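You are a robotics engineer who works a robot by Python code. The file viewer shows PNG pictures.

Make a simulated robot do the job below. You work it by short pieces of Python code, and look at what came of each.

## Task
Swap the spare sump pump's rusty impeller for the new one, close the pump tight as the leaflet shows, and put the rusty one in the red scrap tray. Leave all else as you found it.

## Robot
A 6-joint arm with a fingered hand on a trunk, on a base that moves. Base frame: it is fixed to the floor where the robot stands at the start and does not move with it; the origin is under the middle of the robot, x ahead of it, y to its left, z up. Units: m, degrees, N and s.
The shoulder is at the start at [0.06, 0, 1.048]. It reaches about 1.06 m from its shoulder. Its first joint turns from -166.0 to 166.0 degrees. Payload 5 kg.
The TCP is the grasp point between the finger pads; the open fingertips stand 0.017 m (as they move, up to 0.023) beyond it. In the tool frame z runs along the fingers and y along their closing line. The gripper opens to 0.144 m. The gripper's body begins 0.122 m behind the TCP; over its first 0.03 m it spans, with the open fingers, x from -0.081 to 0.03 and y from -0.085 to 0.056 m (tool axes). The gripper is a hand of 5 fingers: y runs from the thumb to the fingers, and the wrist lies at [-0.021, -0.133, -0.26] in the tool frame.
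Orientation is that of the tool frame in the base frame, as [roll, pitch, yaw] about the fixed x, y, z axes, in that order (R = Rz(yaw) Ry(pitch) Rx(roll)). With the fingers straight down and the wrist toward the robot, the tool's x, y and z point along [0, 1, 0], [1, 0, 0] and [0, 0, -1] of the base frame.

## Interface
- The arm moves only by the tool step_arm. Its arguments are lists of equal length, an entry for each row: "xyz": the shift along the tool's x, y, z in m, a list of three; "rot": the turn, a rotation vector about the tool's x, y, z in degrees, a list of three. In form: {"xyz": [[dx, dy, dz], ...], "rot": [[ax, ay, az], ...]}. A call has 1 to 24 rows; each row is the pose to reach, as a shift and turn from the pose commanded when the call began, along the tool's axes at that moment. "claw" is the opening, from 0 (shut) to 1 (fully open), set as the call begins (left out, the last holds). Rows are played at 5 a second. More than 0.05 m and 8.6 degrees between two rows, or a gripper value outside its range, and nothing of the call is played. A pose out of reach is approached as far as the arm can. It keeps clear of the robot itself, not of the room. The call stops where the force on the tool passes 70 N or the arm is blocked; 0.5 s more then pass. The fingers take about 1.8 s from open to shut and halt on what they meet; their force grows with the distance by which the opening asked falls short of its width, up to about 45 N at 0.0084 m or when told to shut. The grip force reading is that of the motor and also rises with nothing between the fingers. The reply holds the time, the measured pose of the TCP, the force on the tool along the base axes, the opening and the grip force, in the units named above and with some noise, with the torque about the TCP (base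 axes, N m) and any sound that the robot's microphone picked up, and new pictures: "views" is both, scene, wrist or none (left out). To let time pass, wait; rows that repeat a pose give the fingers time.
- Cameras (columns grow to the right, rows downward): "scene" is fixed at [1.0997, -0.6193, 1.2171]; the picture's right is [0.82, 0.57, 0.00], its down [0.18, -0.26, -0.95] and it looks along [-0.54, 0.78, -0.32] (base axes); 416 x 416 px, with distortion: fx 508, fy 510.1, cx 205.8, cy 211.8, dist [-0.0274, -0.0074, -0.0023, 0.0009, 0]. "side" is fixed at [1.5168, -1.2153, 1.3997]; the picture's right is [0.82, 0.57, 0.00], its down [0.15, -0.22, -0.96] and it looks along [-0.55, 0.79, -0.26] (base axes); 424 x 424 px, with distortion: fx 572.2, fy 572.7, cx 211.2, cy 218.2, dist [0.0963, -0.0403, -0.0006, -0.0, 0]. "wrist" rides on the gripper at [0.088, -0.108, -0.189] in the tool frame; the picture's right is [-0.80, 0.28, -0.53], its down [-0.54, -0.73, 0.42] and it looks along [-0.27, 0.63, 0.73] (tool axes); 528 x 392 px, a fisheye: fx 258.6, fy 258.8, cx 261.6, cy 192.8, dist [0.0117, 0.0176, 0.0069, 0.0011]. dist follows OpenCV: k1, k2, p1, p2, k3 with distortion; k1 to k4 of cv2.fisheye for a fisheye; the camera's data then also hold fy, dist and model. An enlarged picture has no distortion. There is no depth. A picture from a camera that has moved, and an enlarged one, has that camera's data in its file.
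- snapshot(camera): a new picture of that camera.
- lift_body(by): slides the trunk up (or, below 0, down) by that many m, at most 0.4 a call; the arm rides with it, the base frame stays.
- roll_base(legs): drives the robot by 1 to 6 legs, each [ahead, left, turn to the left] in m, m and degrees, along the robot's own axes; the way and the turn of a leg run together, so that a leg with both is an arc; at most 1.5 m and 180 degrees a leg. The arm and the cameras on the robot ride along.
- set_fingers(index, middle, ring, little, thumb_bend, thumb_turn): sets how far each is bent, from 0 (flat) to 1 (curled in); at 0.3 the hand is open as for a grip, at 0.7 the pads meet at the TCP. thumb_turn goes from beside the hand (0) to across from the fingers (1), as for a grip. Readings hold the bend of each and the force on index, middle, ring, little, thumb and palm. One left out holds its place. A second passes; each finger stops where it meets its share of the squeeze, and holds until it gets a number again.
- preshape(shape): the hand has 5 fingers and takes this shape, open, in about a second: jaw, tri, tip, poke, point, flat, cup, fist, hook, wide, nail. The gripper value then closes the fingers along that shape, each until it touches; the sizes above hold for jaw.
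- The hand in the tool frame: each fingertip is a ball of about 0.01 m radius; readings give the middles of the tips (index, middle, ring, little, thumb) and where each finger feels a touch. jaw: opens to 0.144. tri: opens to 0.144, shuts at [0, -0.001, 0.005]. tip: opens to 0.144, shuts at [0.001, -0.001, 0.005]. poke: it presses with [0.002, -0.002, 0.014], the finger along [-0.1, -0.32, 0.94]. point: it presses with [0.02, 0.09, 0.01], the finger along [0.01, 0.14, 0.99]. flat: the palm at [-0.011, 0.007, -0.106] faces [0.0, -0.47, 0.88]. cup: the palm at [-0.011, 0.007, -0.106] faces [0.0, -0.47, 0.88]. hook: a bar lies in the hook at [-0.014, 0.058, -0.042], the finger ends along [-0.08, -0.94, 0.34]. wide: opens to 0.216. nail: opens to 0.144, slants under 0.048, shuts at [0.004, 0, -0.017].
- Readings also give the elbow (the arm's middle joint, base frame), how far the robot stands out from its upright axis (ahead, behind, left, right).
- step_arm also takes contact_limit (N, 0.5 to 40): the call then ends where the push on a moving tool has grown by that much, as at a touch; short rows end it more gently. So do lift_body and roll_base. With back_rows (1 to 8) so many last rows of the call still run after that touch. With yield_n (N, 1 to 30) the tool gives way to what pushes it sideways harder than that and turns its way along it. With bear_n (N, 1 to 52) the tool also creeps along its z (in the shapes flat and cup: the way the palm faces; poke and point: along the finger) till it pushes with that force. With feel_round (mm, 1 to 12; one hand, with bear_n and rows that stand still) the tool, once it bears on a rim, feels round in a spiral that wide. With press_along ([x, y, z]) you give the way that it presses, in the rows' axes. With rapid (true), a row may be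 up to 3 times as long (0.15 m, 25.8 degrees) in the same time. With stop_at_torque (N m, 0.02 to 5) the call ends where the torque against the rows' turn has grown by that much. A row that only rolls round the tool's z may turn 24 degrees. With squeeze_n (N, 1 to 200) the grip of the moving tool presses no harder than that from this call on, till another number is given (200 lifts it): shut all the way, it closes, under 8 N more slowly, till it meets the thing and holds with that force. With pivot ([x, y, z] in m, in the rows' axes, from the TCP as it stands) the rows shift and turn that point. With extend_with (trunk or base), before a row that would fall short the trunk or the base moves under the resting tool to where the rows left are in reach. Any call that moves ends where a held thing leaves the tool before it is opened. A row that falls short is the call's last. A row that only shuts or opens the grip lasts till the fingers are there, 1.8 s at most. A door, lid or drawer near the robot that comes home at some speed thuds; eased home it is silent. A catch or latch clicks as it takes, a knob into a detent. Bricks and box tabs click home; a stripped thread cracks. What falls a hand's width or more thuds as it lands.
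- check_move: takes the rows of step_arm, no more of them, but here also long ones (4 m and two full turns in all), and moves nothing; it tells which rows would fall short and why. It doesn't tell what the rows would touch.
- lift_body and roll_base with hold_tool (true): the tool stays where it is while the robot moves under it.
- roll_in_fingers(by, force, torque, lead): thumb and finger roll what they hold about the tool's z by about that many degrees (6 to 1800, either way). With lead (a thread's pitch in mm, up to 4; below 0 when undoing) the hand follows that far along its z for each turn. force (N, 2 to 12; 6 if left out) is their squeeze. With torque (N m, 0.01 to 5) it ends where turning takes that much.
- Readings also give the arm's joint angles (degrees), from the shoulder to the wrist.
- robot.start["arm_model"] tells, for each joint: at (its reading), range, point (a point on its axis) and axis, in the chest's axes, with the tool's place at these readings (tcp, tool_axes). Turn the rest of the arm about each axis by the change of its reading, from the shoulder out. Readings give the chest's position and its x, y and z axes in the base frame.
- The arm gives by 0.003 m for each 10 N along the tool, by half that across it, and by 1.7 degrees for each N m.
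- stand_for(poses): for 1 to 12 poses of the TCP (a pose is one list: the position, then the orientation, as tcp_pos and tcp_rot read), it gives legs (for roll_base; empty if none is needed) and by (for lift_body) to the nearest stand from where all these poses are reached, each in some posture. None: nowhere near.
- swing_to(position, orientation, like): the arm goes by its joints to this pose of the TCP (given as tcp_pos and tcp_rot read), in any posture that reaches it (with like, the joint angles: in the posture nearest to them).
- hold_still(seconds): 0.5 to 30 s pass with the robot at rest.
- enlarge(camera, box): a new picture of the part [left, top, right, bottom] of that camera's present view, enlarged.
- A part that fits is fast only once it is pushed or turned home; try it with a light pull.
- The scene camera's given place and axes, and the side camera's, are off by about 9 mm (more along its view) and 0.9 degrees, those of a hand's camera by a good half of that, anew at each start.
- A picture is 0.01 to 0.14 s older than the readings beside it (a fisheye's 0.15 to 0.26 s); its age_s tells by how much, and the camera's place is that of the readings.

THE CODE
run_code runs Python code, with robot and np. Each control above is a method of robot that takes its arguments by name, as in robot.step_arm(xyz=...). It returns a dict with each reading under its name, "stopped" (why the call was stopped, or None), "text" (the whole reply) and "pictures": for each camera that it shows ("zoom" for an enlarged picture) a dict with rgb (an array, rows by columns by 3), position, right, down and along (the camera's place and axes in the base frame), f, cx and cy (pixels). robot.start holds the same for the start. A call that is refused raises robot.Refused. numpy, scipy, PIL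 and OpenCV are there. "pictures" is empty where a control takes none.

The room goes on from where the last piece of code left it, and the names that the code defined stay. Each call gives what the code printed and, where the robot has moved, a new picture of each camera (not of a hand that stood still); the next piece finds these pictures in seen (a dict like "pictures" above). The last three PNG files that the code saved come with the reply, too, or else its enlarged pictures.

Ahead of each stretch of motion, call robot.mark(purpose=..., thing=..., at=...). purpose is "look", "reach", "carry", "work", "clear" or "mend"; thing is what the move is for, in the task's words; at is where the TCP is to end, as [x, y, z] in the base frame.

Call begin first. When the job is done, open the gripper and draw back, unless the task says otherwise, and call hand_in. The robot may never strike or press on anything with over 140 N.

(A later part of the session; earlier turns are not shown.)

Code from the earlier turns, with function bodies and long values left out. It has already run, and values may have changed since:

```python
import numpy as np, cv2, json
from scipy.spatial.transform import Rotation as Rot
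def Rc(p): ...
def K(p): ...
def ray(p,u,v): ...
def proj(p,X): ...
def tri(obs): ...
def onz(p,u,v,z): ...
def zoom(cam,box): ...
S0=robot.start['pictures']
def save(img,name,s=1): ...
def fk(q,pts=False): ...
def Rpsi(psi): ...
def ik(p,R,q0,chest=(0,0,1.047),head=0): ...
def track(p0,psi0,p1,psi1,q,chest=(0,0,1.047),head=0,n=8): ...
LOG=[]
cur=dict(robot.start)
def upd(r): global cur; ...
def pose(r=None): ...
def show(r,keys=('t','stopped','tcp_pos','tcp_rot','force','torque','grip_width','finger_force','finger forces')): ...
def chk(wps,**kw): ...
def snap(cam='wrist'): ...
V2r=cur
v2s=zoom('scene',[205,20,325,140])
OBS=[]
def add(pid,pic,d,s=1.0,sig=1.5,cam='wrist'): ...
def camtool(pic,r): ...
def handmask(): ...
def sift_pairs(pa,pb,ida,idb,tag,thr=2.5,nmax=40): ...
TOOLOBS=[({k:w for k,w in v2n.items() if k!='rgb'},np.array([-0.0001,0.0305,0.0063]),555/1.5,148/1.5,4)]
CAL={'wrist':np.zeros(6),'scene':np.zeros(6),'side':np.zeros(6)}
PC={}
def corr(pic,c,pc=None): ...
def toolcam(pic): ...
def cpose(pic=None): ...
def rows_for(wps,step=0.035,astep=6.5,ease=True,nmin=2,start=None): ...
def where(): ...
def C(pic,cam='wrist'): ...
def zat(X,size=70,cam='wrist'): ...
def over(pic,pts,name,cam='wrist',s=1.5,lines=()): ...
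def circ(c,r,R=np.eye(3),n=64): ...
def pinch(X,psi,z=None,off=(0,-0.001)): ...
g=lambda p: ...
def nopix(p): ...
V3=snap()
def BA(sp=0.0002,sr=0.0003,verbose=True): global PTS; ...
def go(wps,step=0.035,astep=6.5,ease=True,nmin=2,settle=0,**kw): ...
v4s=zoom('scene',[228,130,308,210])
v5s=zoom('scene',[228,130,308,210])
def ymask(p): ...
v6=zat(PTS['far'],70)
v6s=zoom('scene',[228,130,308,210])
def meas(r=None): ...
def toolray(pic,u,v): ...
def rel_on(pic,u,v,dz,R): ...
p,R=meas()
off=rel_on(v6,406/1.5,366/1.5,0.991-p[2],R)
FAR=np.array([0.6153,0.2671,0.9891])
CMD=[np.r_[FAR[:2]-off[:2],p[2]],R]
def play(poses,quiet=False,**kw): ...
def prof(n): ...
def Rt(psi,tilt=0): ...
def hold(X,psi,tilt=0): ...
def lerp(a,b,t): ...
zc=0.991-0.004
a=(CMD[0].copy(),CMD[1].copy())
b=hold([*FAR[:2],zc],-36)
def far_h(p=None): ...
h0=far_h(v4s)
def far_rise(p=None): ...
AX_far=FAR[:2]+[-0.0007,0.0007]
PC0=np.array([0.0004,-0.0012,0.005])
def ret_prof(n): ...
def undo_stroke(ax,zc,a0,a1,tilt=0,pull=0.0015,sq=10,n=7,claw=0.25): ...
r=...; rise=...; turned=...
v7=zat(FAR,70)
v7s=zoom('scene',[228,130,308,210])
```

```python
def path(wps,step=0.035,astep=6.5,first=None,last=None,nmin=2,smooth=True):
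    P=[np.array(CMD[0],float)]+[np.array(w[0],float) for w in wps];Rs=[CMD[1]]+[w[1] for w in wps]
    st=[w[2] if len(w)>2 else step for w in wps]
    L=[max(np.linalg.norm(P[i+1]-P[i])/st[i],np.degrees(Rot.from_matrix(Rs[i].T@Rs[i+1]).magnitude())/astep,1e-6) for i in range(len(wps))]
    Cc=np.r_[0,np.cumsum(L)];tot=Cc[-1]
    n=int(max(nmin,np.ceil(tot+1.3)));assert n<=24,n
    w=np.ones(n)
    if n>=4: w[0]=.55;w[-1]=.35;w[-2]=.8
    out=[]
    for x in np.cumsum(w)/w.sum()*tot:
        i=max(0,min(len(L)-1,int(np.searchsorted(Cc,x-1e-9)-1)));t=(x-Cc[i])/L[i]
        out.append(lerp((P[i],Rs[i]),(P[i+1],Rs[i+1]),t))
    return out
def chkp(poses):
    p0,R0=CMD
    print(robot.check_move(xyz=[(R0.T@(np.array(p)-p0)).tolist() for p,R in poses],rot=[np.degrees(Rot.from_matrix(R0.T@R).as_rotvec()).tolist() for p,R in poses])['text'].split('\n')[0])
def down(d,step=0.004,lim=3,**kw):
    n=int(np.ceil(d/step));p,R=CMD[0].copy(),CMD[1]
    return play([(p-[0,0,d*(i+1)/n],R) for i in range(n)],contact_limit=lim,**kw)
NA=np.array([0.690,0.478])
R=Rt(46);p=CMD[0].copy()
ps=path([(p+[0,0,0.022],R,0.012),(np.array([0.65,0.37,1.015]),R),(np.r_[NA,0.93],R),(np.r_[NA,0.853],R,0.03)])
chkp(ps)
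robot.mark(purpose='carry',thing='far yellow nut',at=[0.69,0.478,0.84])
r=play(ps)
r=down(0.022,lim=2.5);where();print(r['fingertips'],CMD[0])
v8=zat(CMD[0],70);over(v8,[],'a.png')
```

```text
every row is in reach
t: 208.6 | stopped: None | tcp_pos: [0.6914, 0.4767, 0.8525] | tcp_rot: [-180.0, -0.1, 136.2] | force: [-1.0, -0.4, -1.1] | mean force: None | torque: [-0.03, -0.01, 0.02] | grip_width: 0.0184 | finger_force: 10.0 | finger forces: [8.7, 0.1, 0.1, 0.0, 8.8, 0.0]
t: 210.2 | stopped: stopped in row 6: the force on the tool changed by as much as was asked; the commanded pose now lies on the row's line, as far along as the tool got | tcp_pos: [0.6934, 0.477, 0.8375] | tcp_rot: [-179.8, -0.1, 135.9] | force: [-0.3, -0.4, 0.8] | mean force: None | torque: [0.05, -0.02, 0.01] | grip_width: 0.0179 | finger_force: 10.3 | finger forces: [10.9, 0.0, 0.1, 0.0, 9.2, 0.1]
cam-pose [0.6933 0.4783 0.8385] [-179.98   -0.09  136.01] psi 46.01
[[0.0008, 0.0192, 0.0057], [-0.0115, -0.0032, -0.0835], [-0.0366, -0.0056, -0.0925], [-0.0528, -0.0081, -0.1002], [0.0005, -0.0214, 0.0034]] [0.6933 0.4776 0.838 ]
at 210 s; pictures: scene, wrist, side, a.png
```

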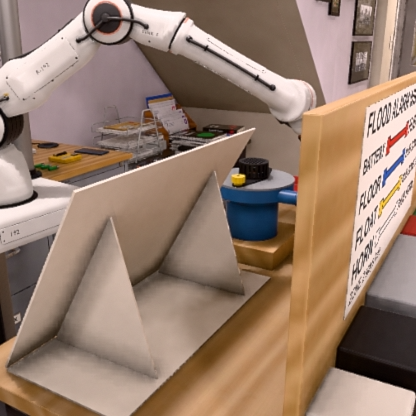

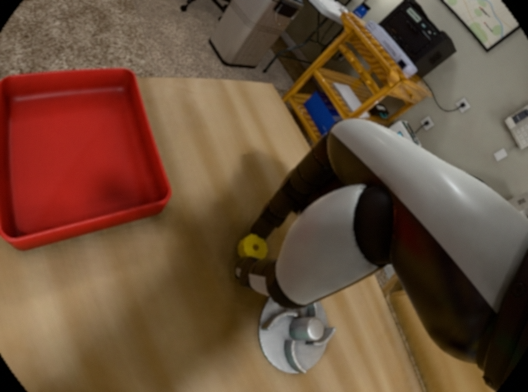

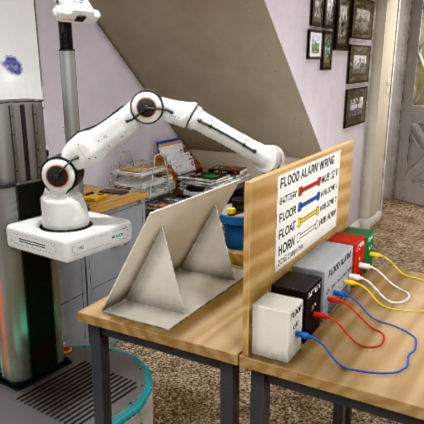

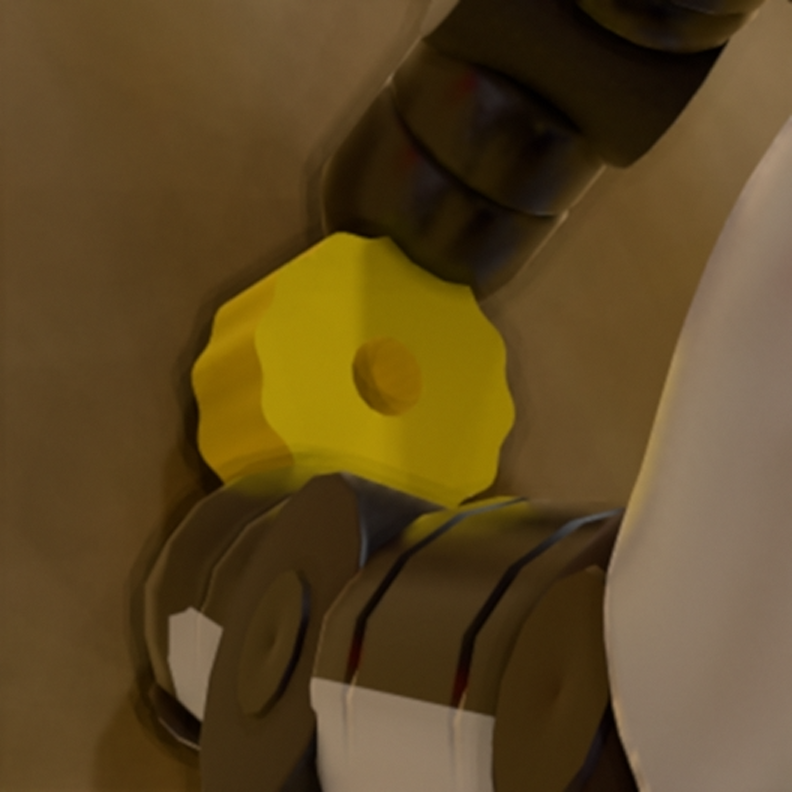

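```python
p2,R2=pose(V2r)
def bp(pic,u,v,x,p,R,cam='scene'):
    o,d=ray(C(pic,cam),u,v);o=R.T@(o-p);d=R.T@d;return o+d*(x-o[0])/d[0]
J={}
for n,(u,v,x) in dict(lM=(528,322,-0.064),lP=(477,529,-0.068),lD=(386,509,-0.064),lT=(385,420,-0.052),rM=(592,315,-0.04),rP=(540,578,-0.048),rD=(397,548,-0.046),mM=(635,315,-0.018),mP=(594,595,-0.025),mD=(442,582,-0.023),iP=(645,555,0.008),iD=(581,679,-0.006),iT=(545,748,0.0),tI=(286,628,-0.011),tM=(261,460,-0.013),tB=(320,290,0.0),hyp=(270,170,-0.06),wr=(150,30,-0.021)).items():
    J[n]=bp(v2s,u/2,v/2,x,p2,R2);print(n,J[n])
r7=[l for l in LOG if abs(l['t']-205.4)<0.06][-1];p7,R7=pose(r7)
for n,(u,v,x) in dict(iD=(574,201,-0.006),tI=(274,166,-0.011),lP=(600,8,-0.068),rP=(628,65,-0.048)).items(): print(n,bp(v7s,u/2,v/2,x,p7,R7))
r6=[l for l in LOG if abs(l['t']-145.7)<0.06][-1];p6,R6=pose(r6)
def tri_tool(obs):
    A=np.zeros((3,3));b=np.zeros(3)
    for pic,u,v,p,R in obs:
        o,d=ray(C(pic,'scene'),u/2,v/2);o=R.T@(o-p);d=R.T@d;M=np.eye(3)-np.outer(d,d);A+=M;b+=M@o
    return np.linalg.solve(A,b)
print('iD',tri_tool([(v7s,574,201,p7,R7),(v6s,561,246,p6,R6)]),'tI',tri_tool([(v7s,274,166,p7,R7),(v6s,230,154,p6,R6)]),'rP',tri_tool([(v7s,628,65,p7,R7),(v6s,452,90,p6,R6)]),'lP',tri_tool([(v7s,600,8,p7,R7),(v6s,330,18,p6,R6)]))
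```

```text
lM [-0.064   0.0275 -0.114 ]
lP [-0.068   0.0171 -0.062 ]
lD [-0.064  -0.0077 -0.0661]
lT [-0.052  -0.0107 -0.088 ]
rM [-0.04    0.0411 -0.1147]
rP [-0.048   0.0317 -0.0475]
rD [-0.046  -0.0073 -0.0541]
mM [-0.018   0.0502 -0.1137]
mP [-0.025   0.0438 -0.0406]
mD [-0.023   0.0018 -0.0426]
iP [ 0.008   0.054  -0.0479]
iD [-0.006   0.0394 -0.0149]
iT [0.     0.0296 0.0059]
tI [-0.011  -0.0438 -0.0269]
tM [-0.013  -0.0516 -0.0734]
tB [ 0.     -0.0385 -0.1185]
hyp [-0.06   -0.0415 -0.151 ]
wr [-0.021  -0.0828 -0.1862]
iD [-0.006   0.0301 -0.0178]
tI [-0.011  -0.0316 -0.0282]
lP [-0.068   0.0112 -0.0656]
rP [-0.048   0.0243 -0.0515]
iD [-0.0028  0.0313 -0.016 ] tI [-0.017  -0.0334 -0.028 ] rP [-0.0427  0.0263 -0.049 ] lP [-0.065   0.0123 -0.063 ]
at 210 s; pictures: none, as the robot has not moved
```

```python
def handpts(op=0.036):
    e=(op-0.036)/2
    ch=[[((.001,.032+e,.012),.006),((.001,.028+e,.006),.0105),((.004,.038+e*.8,-.015),.012),((.009,.052+e*.5,-.048),.013),((.02,.05,-.112),.014),((.01,-.03,-.16),.022)],
        [((0,-.034-e,.011),.006),((0,-.03-e,.004),.011),((0,-.042-e*.8,-.027),.014),((0,-.05-e*.5,-.073),.016),((0,-.04,-.12),.024),((-.021,-.083,-.186),.035)],
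        [((-.012,.05,-.114),.013),((-.015,.043,-.042),.013),((-.014,.002,-.043),.012),((-.012,-.005,-.066),.01)],
        [((-.04,.041,-.115),.013),((-.038,.031,-.048),.013),((-.037,-.007,-.054),.012),((-.035,-.01,-.078),.01)],
        [((-.055,-.04,-.15),.02),((-.066,.027,-.114),.015),((-.059,.017,-.062),.013),((-.055,-.008,-.066),.012),((-.052,-.011,-.088),.01)],
        [((-.021,-.083,-.186),.035),((-.021,-.133,-.26),.05)],[((.088,-.108,-.189),.025),((.06,-.125,-.215),.02)]]
    P=[];Rr=[]
    for c in ch:
        for (a,ra),(b,rb) in zip(c[:-1],c[1:]):
            for t in np.linspace(0,1,8): P.append(np.array(a)*(1-t)+np.array(b)*t);Rr.append(ra*(1-t)+rb*t)
    return np.array(P),np.array(Rr)
LBL=PTS['leafBL'].copy();LTL=PTS['leafTL'].copy()
def d_leaf(X):
    e1=(LTL-LBL);L=np.linalg.norm(e1);e1/=L;e2=np.array([np.sin(np.radians(5.9)),-np.cos(np.radians(5.9)),0]);e2-=e1*(e1@e2);e2/=np.linalg.norm(e2);n=np.cross(e1,e2);n*=np.sign(n[0])
    q=X-LBL;a,b,c=q@e1,q@e2,q@n
    return np.sqrt((a-np.clip(a,0,L))**2+(b-np.clip(b,0,.42))**2+(c-np.clip(c,0,.004))**2)
def d_cyl(X,c,r,zt):
    dr=np.hypot(X[:,0]-c[0],X[:,1]-c[1])-r;dz=X[:,2]-zt
    return np.where((dr<0)&(dz<0),np.maximum(dr,dz),np.hypot(np.maximum(dr,0),np.maximum(dz,0)))
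NEAR=PTS['near'].copy();PUMP=(NEAR+FAR)/2
def clear(p,R,op=0.036):
    P,r=handpts(op);X=p+P@R.T
    return (d_leaf(X)-r).min(),(d_cyl(X,PUMP,0.029,1.0025)-r).min(),(d_cyl(X,PUMP,0.085,0.970)-r).min()
for tilt in(0,10,20,25,30,35):
    print('tilt',tilt)
    for k,nm in enumerate(('leaf','str','cover')):
        print('  ',nm,' '.join(f"{psi}:{1000*clear(*hold([*NEAR[:2],NEAR[2]-0.004],psi,tilt))[k]:.0f}" for psi in range(-40,71,10)))
ch=np.array(cur['chest position'])
for tilt in(25,30):
    q=np.array(cur['joint angles'])
    for psi in(45,30,15,0,-15,-30):
        q,e=ik(*hold([*NEAR[:2],0.985],psi,tilt),q,ch);print(tilt,psi,q.round(0),round(e,3))
```

```text
tilt 0
   leaf -40:-12 -30:-9 -20:-6 -10:-13 0:-12 10:-8 20:-13 30:-14 40:-12 50:-12 60:-6 70:1
   str -40:8 -30:14 -20:20 -10:26 0:31 10:32 20:25 30:19 40:12 50:5 60:-1 70:-6
   cover -40:3 -30:3 -20:3 -10:2 0:2 10:2 20:2 30:2 40:2 50:2 60:2 70:2
tilt 10
   leaf -40:-6 -30:-1 -20:-6 -10:-6 0:-1 10:-3 20:-9 30:-6 40:-2 50:-0 60:2 70:6
   str -40:4 -30:10 -20:16 -10:23 0:29 10:29 20:22 30:15 40:8 50:1 60:-4 70:-9
   cover -40:4 -30:4 -20:3 -10:2 0:2 10:2 20:2 30:2 40:2 50:2 60:2 70:2
tilt 20
   leaf -40:2 -30:0 -20:1 -10:4 0:8 10:6 20:6 30:9 40:13 50:14 60:10 70:6
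   str -40:-0 -30:5 -20:12 -10:18 0:25 10:25 20:18 30:10 40:3 50:-3 60:-7 70:-11
   cover -40:4 -30:4 -20:3 -10:3 0:3 10:3 20:3 30:3 40:3 50:3 60:3 70:3
tilt 25
   leaf -40:3 -30:3 -20:5 -10:10 0:13 10:12 20:13 30:16 40:19 50:14 60:9 70:6
   str -40:-2 -30:3 -20:9 -10:16 0:23 10:23 20:16 30:8 40:1 50:-5 60:-9 70:-12
   cover -40:4 -30:4 -20:4 -10:3 0:3 10:3 20:3 30:3 40:3 50:3 60:3 70:3
tilt 30
   leaf -40:5 -30:6 -20:10 -10:15 0:18 10:19 20:21 30:24 40:19 50:14 60:9 70:6
   str -40:-4 -30:1 -20:7 -10:13 0:21 10:21 20:13 30:5 40:-2 50:-7 60:-10 70:-13
   cover -40:4 -30:4 -20:4 -10:3 0:3 10:3 20:3 30:3 40:3 50:3 60:3 70:3
tilt 35
   leaf -40:7 -30:11 -20:15 -10:21 0:24 10:26 20:29 30:24 40:18 50:13 60:9 70:6
   str -40:-7 -30:-2 -20:4 -10:11 0:18 10:19 20:11 30:2 40:-4 50:-9 60:-11 70:-14
   cover -40:5 -30:4 -20:4 -10:3 0:3 10:3 20:3 30:3 40:3 50:3 60:3 70:3
25 45 [-14.   1.   0. 118.  -1.  20. -48.] 0.0
25 30 [-19.   3.   0. 117. -42.  26.   2.] 0.0
25 15 [-24.   6.   0. 112. -59.  40.  24.] 0.0
25 0 [-27.  11.   0. 106. -66.  56.  34.] 0.0
25 -15 [-29.  17.   0.  98. -69.  71.  39.] 0.0
25 -30 [-29.  24.   0.  89. -71.  86.  42.] 0.0
30 45 [-16.   0.   0. 121. -20.  16. -29.] 0.0
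30 30 [-22.   3.   0. 118. -57.  28.  15.] 0.0
30 15 [-27.   7.   0. 112. -67.  44.  28.] 0.0
30 0 [-29.  13.   0. 105. -71.  61.  34.] 0.0
30 -15 [-30.  20.   0.  96. -73.  76.  37.] 0.0
30 -30 [-30.  27.   0.  85. -75.  92.  38.] 0.0
at 210 s; pictures: none, as the robot has not moved
```

```python
NA_pose=(CMD[0].copy(),CMD[1].copy())
TL=26
for psi in(-21,0): print(psi,[round(1000*clear(*hold([*NEAR[:2],z],psi,TL))[0]) for z in np.arange(1.06,0.98,-0.01)])
robot.mark(purpose='clear',thing='far yellow nut',at=[0.693,0.478,0.87])
p,R=CMD[0].copy(),CMD[1]
r=play([(p,R),(p+[0,0,0.004],R),(p+[0,0,0.016],R),(p+[0,0,0.03],R)],claw=0.25)
v9=zat(p,70)
robot.mark(purpose='reach',thing='near yellow nut',at=[0.63,0.132,1.012])
ps=path([(np.array([0.685,0.44,0.97]),Rt(38,4)),(np.array([0.66,0.33,1.06]),Rt(20,14)),hold([0.632,0.17,1.05],0,TL),(*hold([*NEAR[:2],1.012],-5,TL),0.02)])
print(len(ps),[round(1000*min(clear(*x))) for x in ps]);chkp(ps)
r=play(ps+[ps[-1]]*1);where()
v10=zat(NEAR,70);v10s=zoom('scene',[198,120,278,200])
p,R=meas();tips=[p+R@np.array(cur['fingertips'][i]) for i in(0,4)]
over(v9,[],'b.png');over(v10,[NEAR]+tips,'a.png');over(v10s,[NEAR]+tips,'c.png','scene',2);print(CMD[0],p)
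```

```text
-21 [20, 19, 17, 16, 14, 11, 8, 6, 6]
0 [30, 30, 25, 21, 19, 17, 16, 16, 12]
t: 212.2 | stopped: None | tcp_pos: [0.6912, 0.476, 0.8679] | tcp_rot: [-180.0, -0.1, 136.1] | force: [0.0, 0.3, 0.6] | mean force: None | torque: [0.01, 0.03, 0.02] | grip_width: 0.0357 | finger_force: 0.1 | finger forces: [0.0, 0.1, 0.0, 0.1, 0.0, 0.0]
16 [120, 130, 125, 115, 97, 80, 75, 77, 60, 42, 38, 37, 32, 26, 21, 15]
every row is in reach
t: 215.9 | stopped: None | tcp_pos: [0.6273, 0.133, 1.0151] | tcp_rot: [179.9, 25.8, 85.2] | force: [0.7, 0.9, 0.5] | mean force: None | torque: [0.01, -0.01, 0.03] | grip_width: 0.0357 | finger_force: 0.0 | finger forces: [0.0, 0.0, 0.0, 0.0, 0.1, 0.0]
cam-pose [0.6286 0.1329 1.0151] [179.86  25.75  85.2 ] psi -4.8
[0.6311 0.1339 1.0167] [0.6279 0.1329 1.0151]
at 216 s; pictures: scene, wrist, side, b.png, a.png, c.png
```

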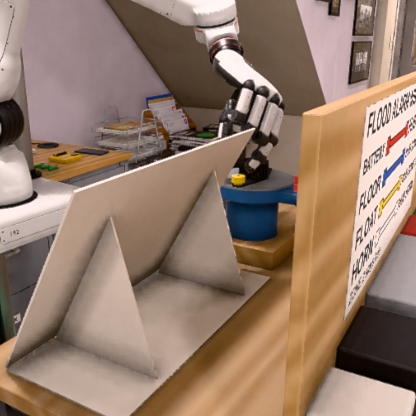

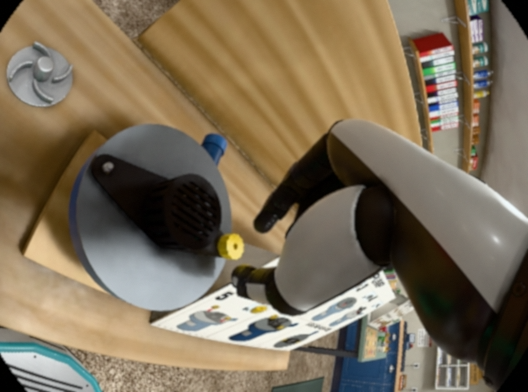

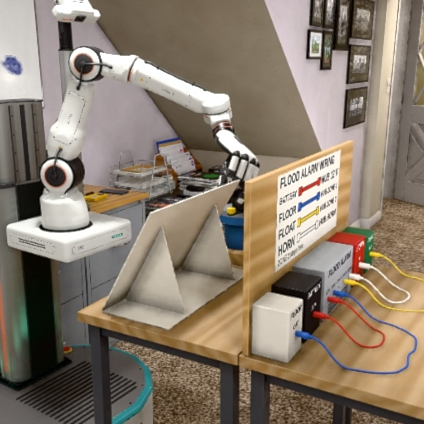

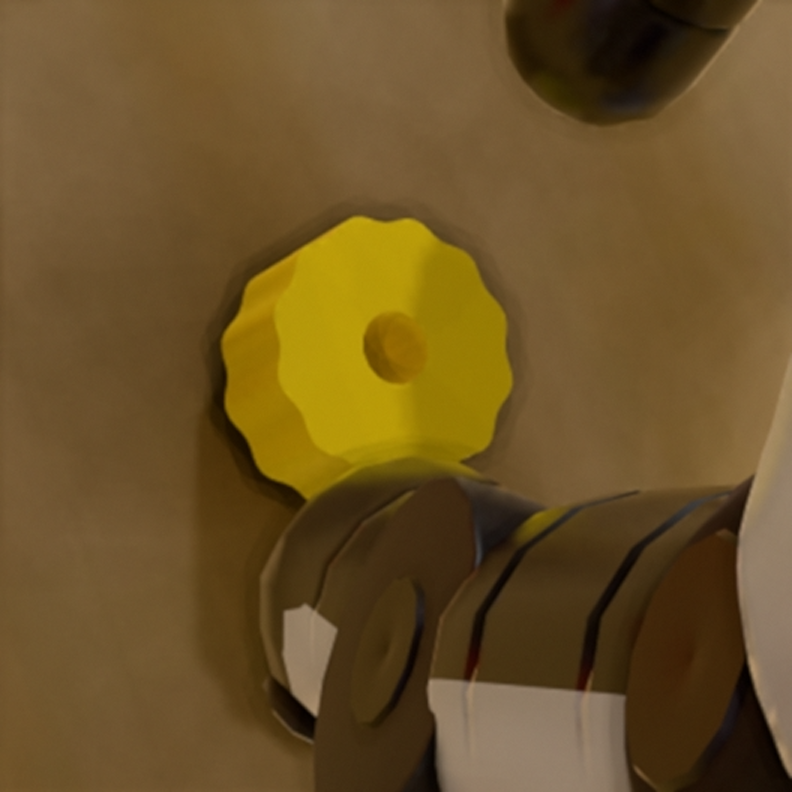

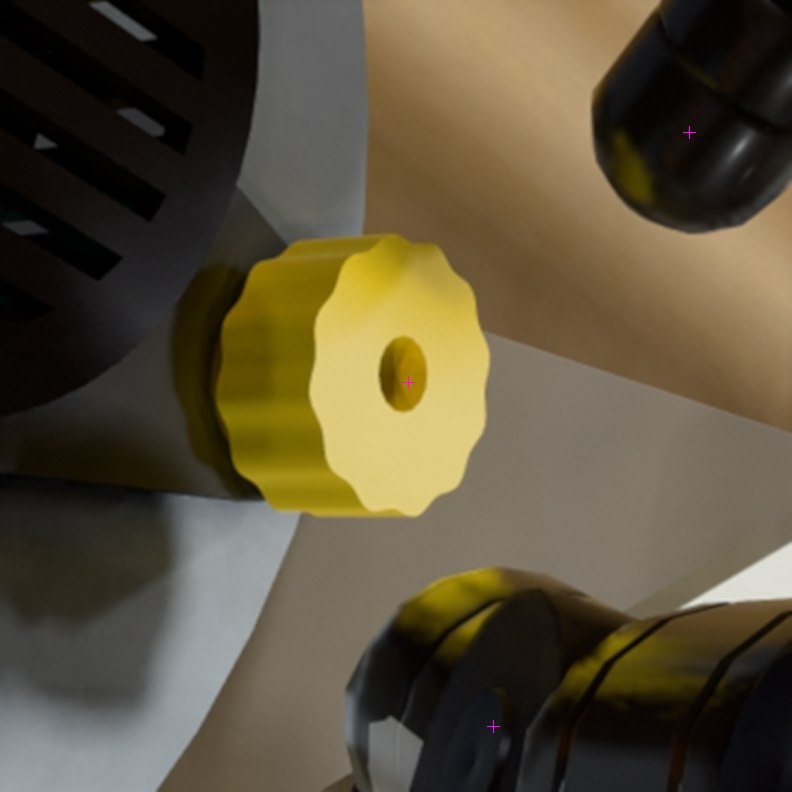

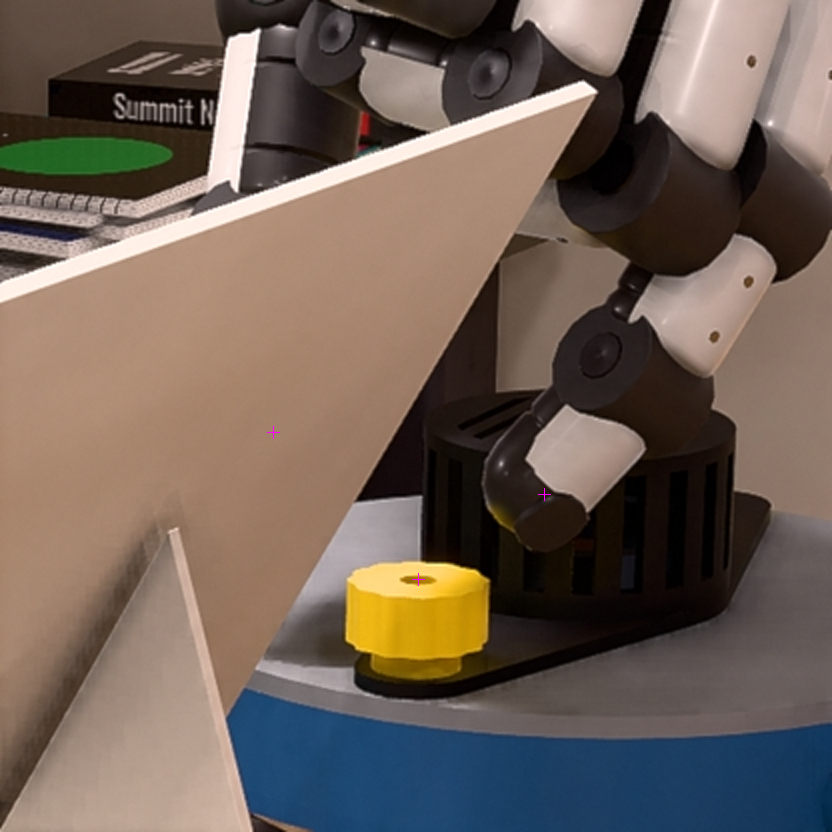

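```python
V10=snap();r10=cur
v10b=zat([*FAR[:2],0.976],66);v10c=zoom('wrist',[55,110,265,320]);v10i=zat(PTS['hub'],80)
over(v10b,[[*FAR[:2],0.9725],[*FAR[:2],0.977]],'a.png');over(v10c,[PTS['str'],PTS['blockC']],'b.png',lines=[circ([*PUMP,][:2]+[0.970],0.083)]);over(v10i,[PTS[k] for k in('hub','A','B','D')],'c.png')
```

```text
at 216 s; pictures: a.png, b.png, c.png
```

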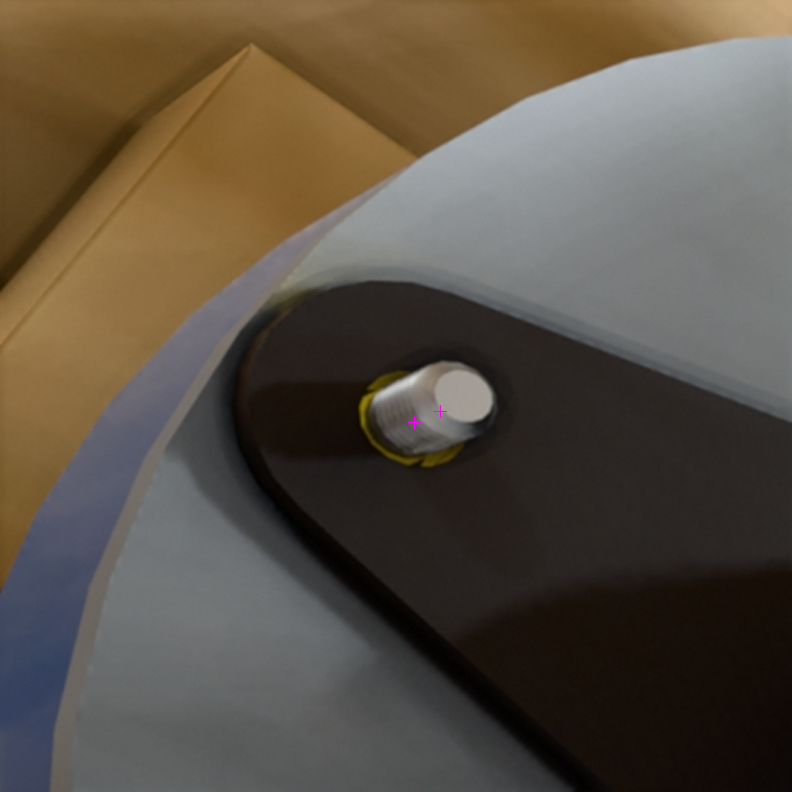

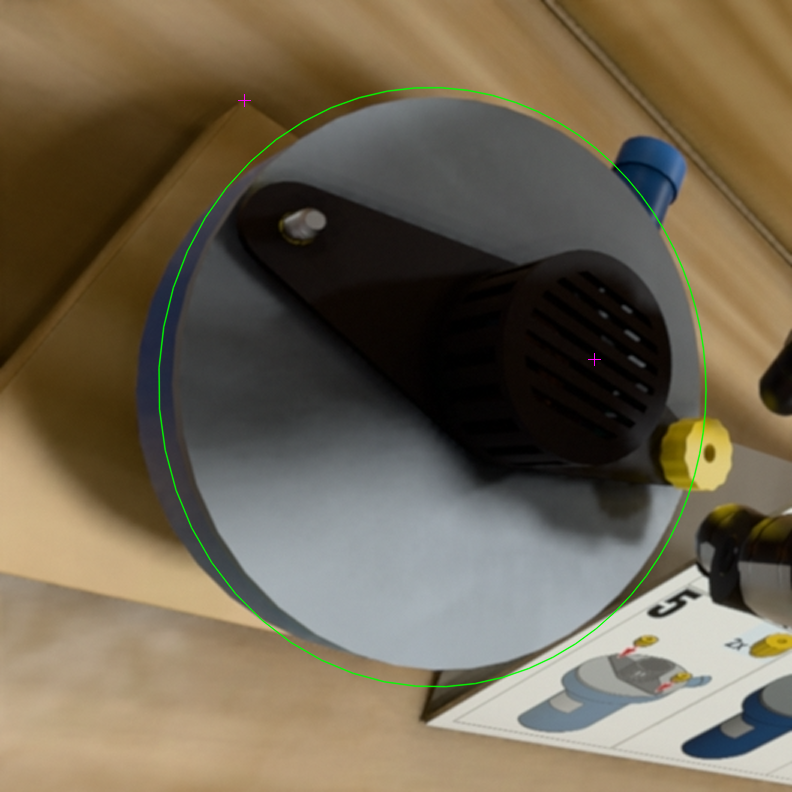

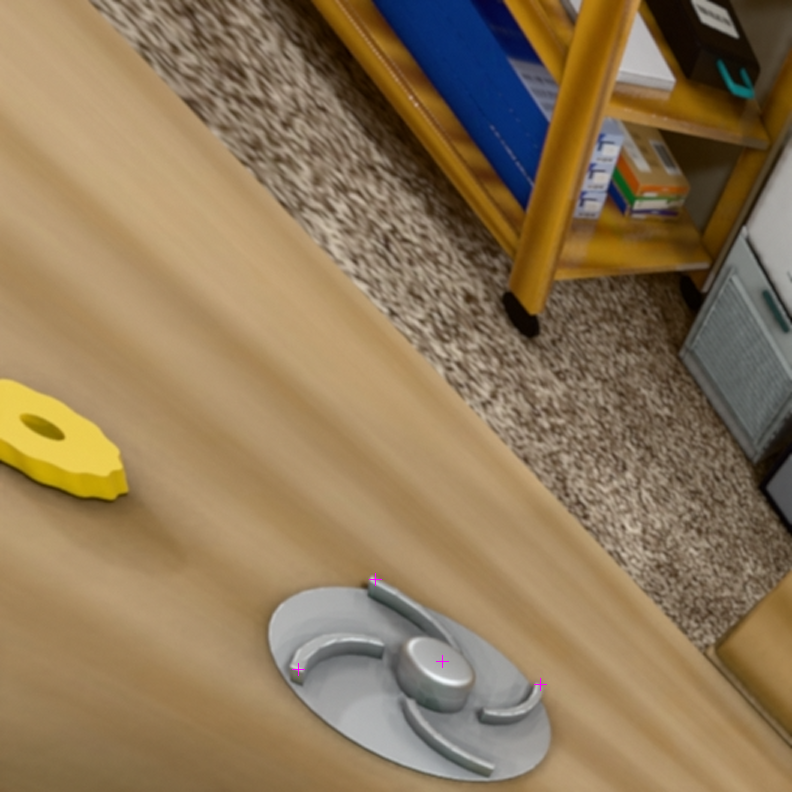

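```python
add(10,v10,dict(near=(403,374)),1.5,1)
add(10,v10b,dict(blockC=(251,44),studF=(464,395)),1.5,1)
add(10,v10c,dict(leafBL=(425,722)),1.5,1.5)
add(10,v10c,dict(str=(590,357)),1.5,3)
add(10,v10i,dict(A=(372,580),B=(540,685),D=(296,668)),1.5,2)
add(10,v10i,dict(nutA=(42,427)),1.5,2)
TOOLOBS.append((nopix(v10),np.array(r10['fingertips'][0]),692/1.5,133/1.5,4))
OBS[:]=[o for o in OBS if not(o[3][0]=='_' and int(o[3][2:])>=20)]
sift_pairs(S0['wrist'],V10,0,10,'_f',nmax=20);sift_pairs(V3,V10,3,10,'_g',nmax=20)
BA(sp=0.0008,sr=0.001)
def tool_of(pid,pic):
    q=corr(pic,PC[pid]);return cpose(q)
print(tool_of(10,V10)[0],meas()[0])
```

```text
_f 131 20
_g 20 10
cost 26.55029539368136 974
wrist [ 0.0061 -0.0003  0.002   0.0014 -0.0071 -0.0015] [0.0008 0.0008 0.0014 0.0025 0.0027 0.0019]
scene [-0.0056  0.0008 -0.002  -0.0007 -0.0116  0.0004]
0 [ 0.0002 -0.0002 -0.0004 -0.0006 -0.0007 -0.0001]
1 [-0.001   0.0006  0.0011  0.0005  0.0004 -0.0014]
10 [ 0.0002  0.0004 -0.0003 -0.0002  0.      0.0002]
2 [-0.0012 -0.001   0.0005  0.0011 -0.0004 -0.0008]
3 [-0.0001  0.0002  0.001   0.0007  0.0004 -0.0001]
A [0.7308 0.4267 0.8358] [0.0023 0.0017 0.0033] [0.5 0.2 0.5 1. ]
B [0.7499 0.3725 0.8351] [0.0022 0.0014 0.003 ] [0.4 0.2 0.  0.3]
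D [0.6765 0.4083 0.8338] [0.0018 0.0015 0.0031] [0.7 0.5 0.6 0.3]
blockC [0.6946 0.2877 0.8572] [0.0031 0.001  0.0055] [0.1 0.3 0.2]
far [0.6158 0.2675 0.989 ] [0.0009 0.0009 0.0008] [0.6 0.2 0.3 0.5 0.3 0.2 1.1]
hub [0.7123 0.3899 0.8506] [0.0026 0.0016 0.0039] [0.1 0.4 0.3]
leafBL [0.5342 0.0794 0.8269] [0.0013 0.0016 0.0024] [0.5 0.2 0.3]
leafTL [0.6819 0.094  1.0865] [0.0014 0.0014 0.0013] [1.  0.3]
near [0.6303 0.1324 0.9891] [0.0008 0.0008 0.0007] [0.5 0.8 0.  0.2 0.3 0.2 0.  0.4]
str [0.622  0.2004 1.0022] [0.0009 0.0009 0.0007] [2.3 1.4 0.6 0.8 0.5]
tablefar [0.8359 0.714  0.8248] [0.0047 0.0069 0.0053] [0.1 0.5 0.3]
tool/world res [ 0.2  0.3 -0.2 -0.5  0.9  0.6 -2.4 -0.6]
[0.6282 0.1327 1.0154] [0.6279 0.1329 1.0151]
at 216 s; pictures: none, as the robot has not moved
```

```python
FAR=PTS['far'].copy();NEAR=PTS['near'].copy();PUMP=(FAR+NEAR)/2;LBL=PTS['leafBL'].copy();LTL=PTS['leafTL'].copy()
CMD[0]=np.array([0.6281,0.1328,1.0153]);CMD[1]=meas()[1]
robot.mark(purpose='reach',thing='near yellow nut',at=[0.631,0.134,0.99])
a=tuple(CMD);m=hold([*NEAR[:2],1.003],-14,TL);b=hold([*NEAR[:2],0.985],-20,TL)
r=play([lerp(a,m,.5),m,lerp(m,b,.35),lerp(m,b,.7),b],contact_limit=4,claw=0.235)
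if not r['stopped']:
    robot.mark(purpose='work',thing='near yellow nut',at=[0.631,0.134,0.99])
    r=play([tuple(CMD)],claw=0,squeeze_n=12);print(r['fingertips'][0],r['fingertips'][4])
v11=zat(NEAR,70);v11s=zoom('scene',[198,120,278,200]);v11l=zoom('wrist',[230,230,390,390])
p,R=meas();tips=[p+R@np.array(cur['fingertips'][i]) for i in(0,4)]
over(v11,[NEAR]+tips,'a.png');over(v11s,[NEAR]+tips,'c.png','scene',2);print(CMD[0],p)
```

```text
t: 217.4 | stopped: None | tcp_pos: [0.6324, 0.1359, 0.9881] | tcp_rot: [180.0, 26.0, 69.5] | force: [-0.1, 0.1, -0.3] | mean force: None | torque: [-0.02, 0.0, -0.01] | grip_width: 0.0333 | finger_force: 0.0 | finger forces: [0.0, 0.1, 0.0, 0.1, 0.0, 0.0]
t: 218.7 | stopped: None | tcp_pos: [0.6324, 0.1359, 0.9882] | tcp_rot: [179.9, 26.1, 69.6] | force: [1.0, 0.3, 0.5] | mean force: [1.01, 0.08, 0.36] | torque: [0.02, -0.02, 0.03] | grip_width: 0.0195 | finger_force: 12.4 | finger forces: [11.4, 0.1, 0.0, 0.1, 10.0, 0.0]
[0.0013, 0.0193, 0.0054] [-0.0005, -0.0208, 0.0044]
[0.632  0.1337 0.9897] [0.6323 0.1351 0.989 ]
at 219 s; pictures: scene, wrist, side, a.png, c.png
```

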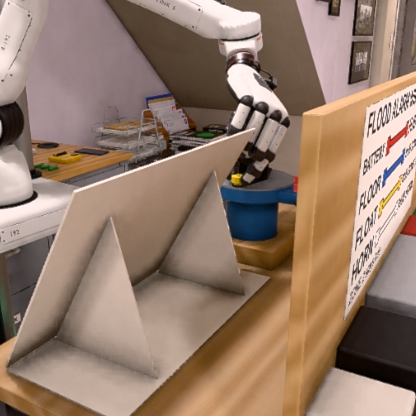

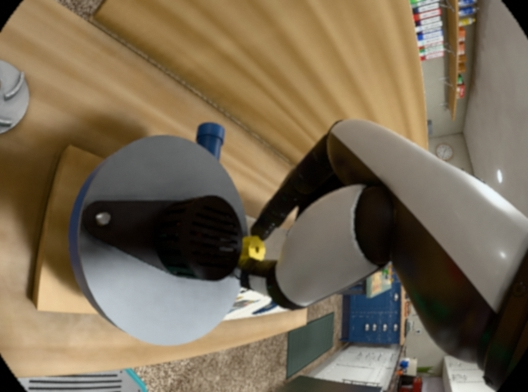

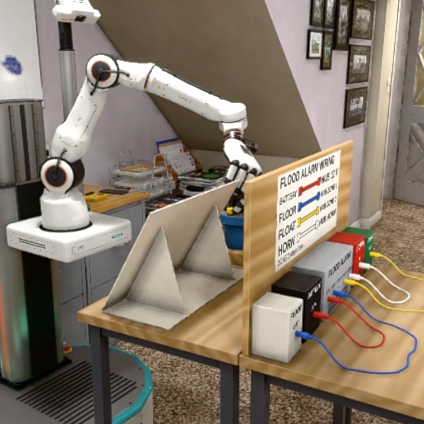

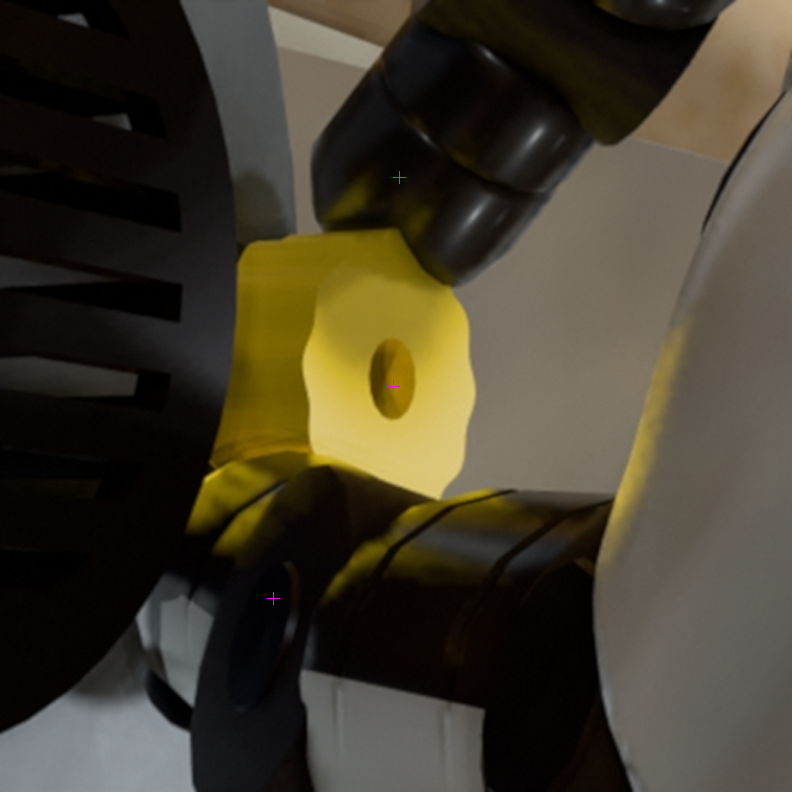

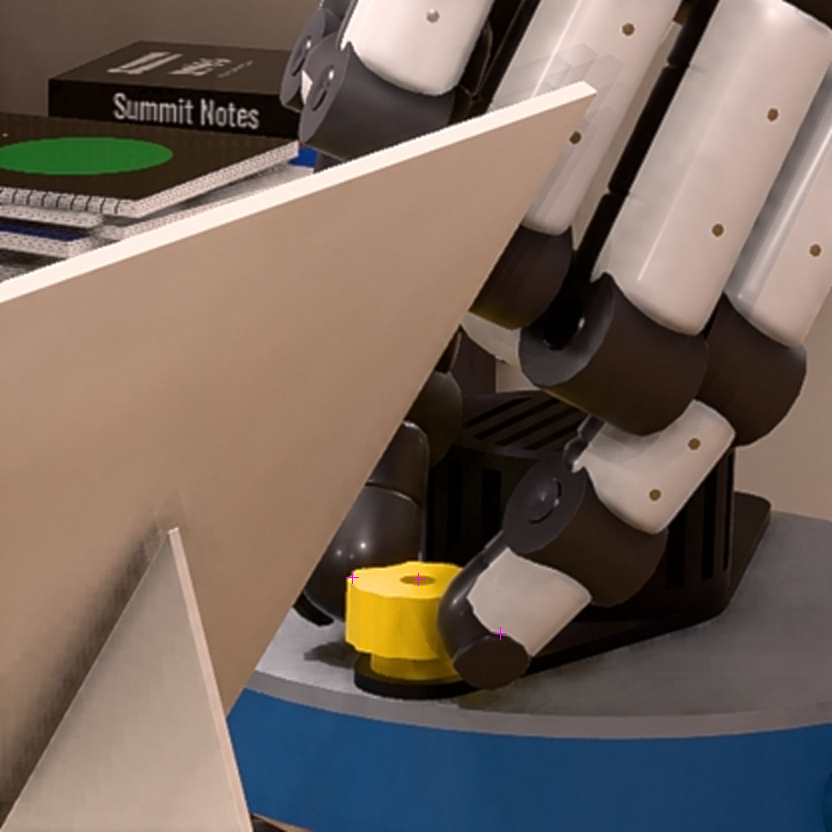

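```python
AX_near=NEAR[:2]+np.array([0.0003,-0.0008])
c0=np.r_[NEAR[:2],0.985];c1=np.r_[AX_near,0.985]
for psi in(-15,-9,0):
    r=play([hold(c1,psi,TL)]);print(r['fingertips'][0],r['fingertips'][4])
r=play([hold(c1+[0,0,0.00015*t],0+31*t,TL) for t in prof(4)]);print(r['fingertips'][0],r['fingertips'][4])
v12=zat(NEAR,100);v12s=zoom('scene',[198,120,278,200]);v12d=zoom('side',[190,150,270,230])
over(v12,[NEAR],'a.png');over(v12s,[NEAR],'c.png','scene',2);save(v12d['rgb'],'d.png',2)
```

```text
t: 219.4 | stopped: None | tcp_pos: [0.632, 0.1354, 0.9884] | tcp_rot: [179.8, 26.3, 74.4] | force: [0.8, 1.8, 0.0] | mean force: None | torque: [0.05, 0.01, 0.01] | grip_width: 0.019 | finger_force: 12.2 | finger forces: [11.1, 0.1, 0.0, 0.1, 10.7, 0.0]
[0.0013, 0.0193, 0.0054] [0.0013, -0.0209, 0.0042]
t: 220.5 | stopped: None | tcp_pos: [0.6321, 0.1344, 0.9891] | tcp_rot: [179.7, 26.1, 80.2] | force: [-0.7, -1.0, 0.1] | mean force: None | torque: [-0.02, -0.01, -0.05] | grip_width: 0.0188 | finger_force: 11.9 | finger forces: [10.1, 0.0, 0.0, 0.0, 11.0, 0.0]
[0.0013, 0.0193, 0.0054] [0.0022, -0.021, 0.0031]
Traceback (most recent call last):
  File "code36", line 5, in <module>
    r=play([hold(c1,psi,TL)]);print(r['fingertips'][0],r['fingertips'][4])
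  File "code26", line 15, in play
    r=upd(robot.step_arm(xyz=xyz,rot=rot,**kw))
          ~~~~~~~~~~~~~~^^^^^^^^^^^^^^^^^^^^^^
Refused: row 1 steps farther than a row can; nothing moved
at 221 s; pictures: scene, wrist, side
```

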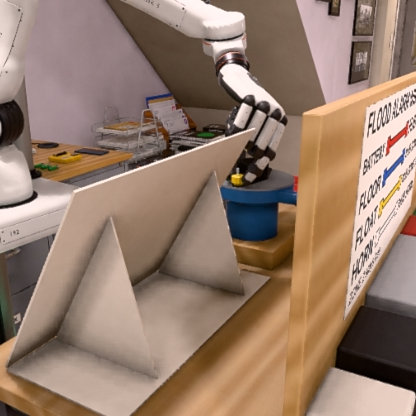

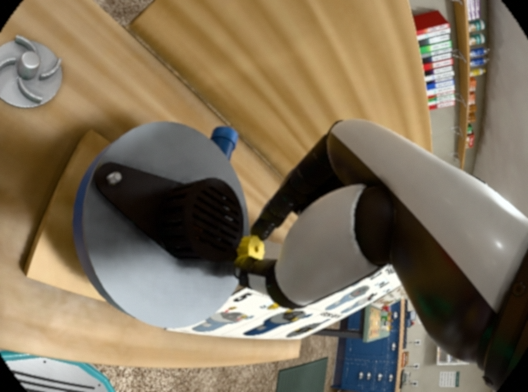

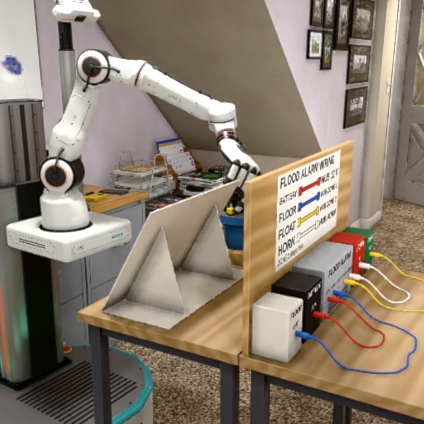

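```python
v12a=zat(NEAR,70)
r=play([hold(c1,-1,TL)]);print(r['fingertips'][0],r['fingertips'][4])
r=play([hold(c1+[0,0,0.00015*t],-1+32*t,TL) for t in prof(5)]);print(r['fingertips'][0],r['fingertips'][4])
v12=zat(NEAR,100);v12s=zoom('scene',[198,120,278,200]);v12d=zoom('side',[190,150,270,230])
over(v12,[NEAR],'a.png');over(v12s,[NEAR],'c.png','scene',2);save(v12d['rgb'],'d.png',2)
```

```text
t: 221.2 | stopped: None | tcp_pos: [0.6316, 0.1345, 0.9894] | tcp_rot: [-180.0, 26.5, 88.7] | force: [-0.2, -0.6, -0.1] | mean force: None | torque: [0.0, -0.01, -0.05] | grip_width: 0.0184 | finger_force: 8.3 | finger forces: [10.6, 0.0, 0.0, 0.0, 10.4, 0.1]
[0.0013, 0.0193, 0.0054] [0.0022, -0.021, 0.0031]
t: 222.7 | stopped: None | tcp_pos: [0.6297, 0.1341, 0.9905] | tcp_rot: [-180.0, 26.3, 120.9] | force: [-2.2, 0.9, -0.9] | mean force: None | torque: [0.02, 0.0, -0.03] | grip_width: 0.019 | finger_force: 7.3 | finger forces: [8.0, 0.0, 0.1, 0.0, 9.3, 0.0]
[0.0015, 0.0184, 0.0054] [0.0011, -0.0216, 0.0043]
at 223 s; pictures: scene, wrist, side, a.png, c.png, d.png
```

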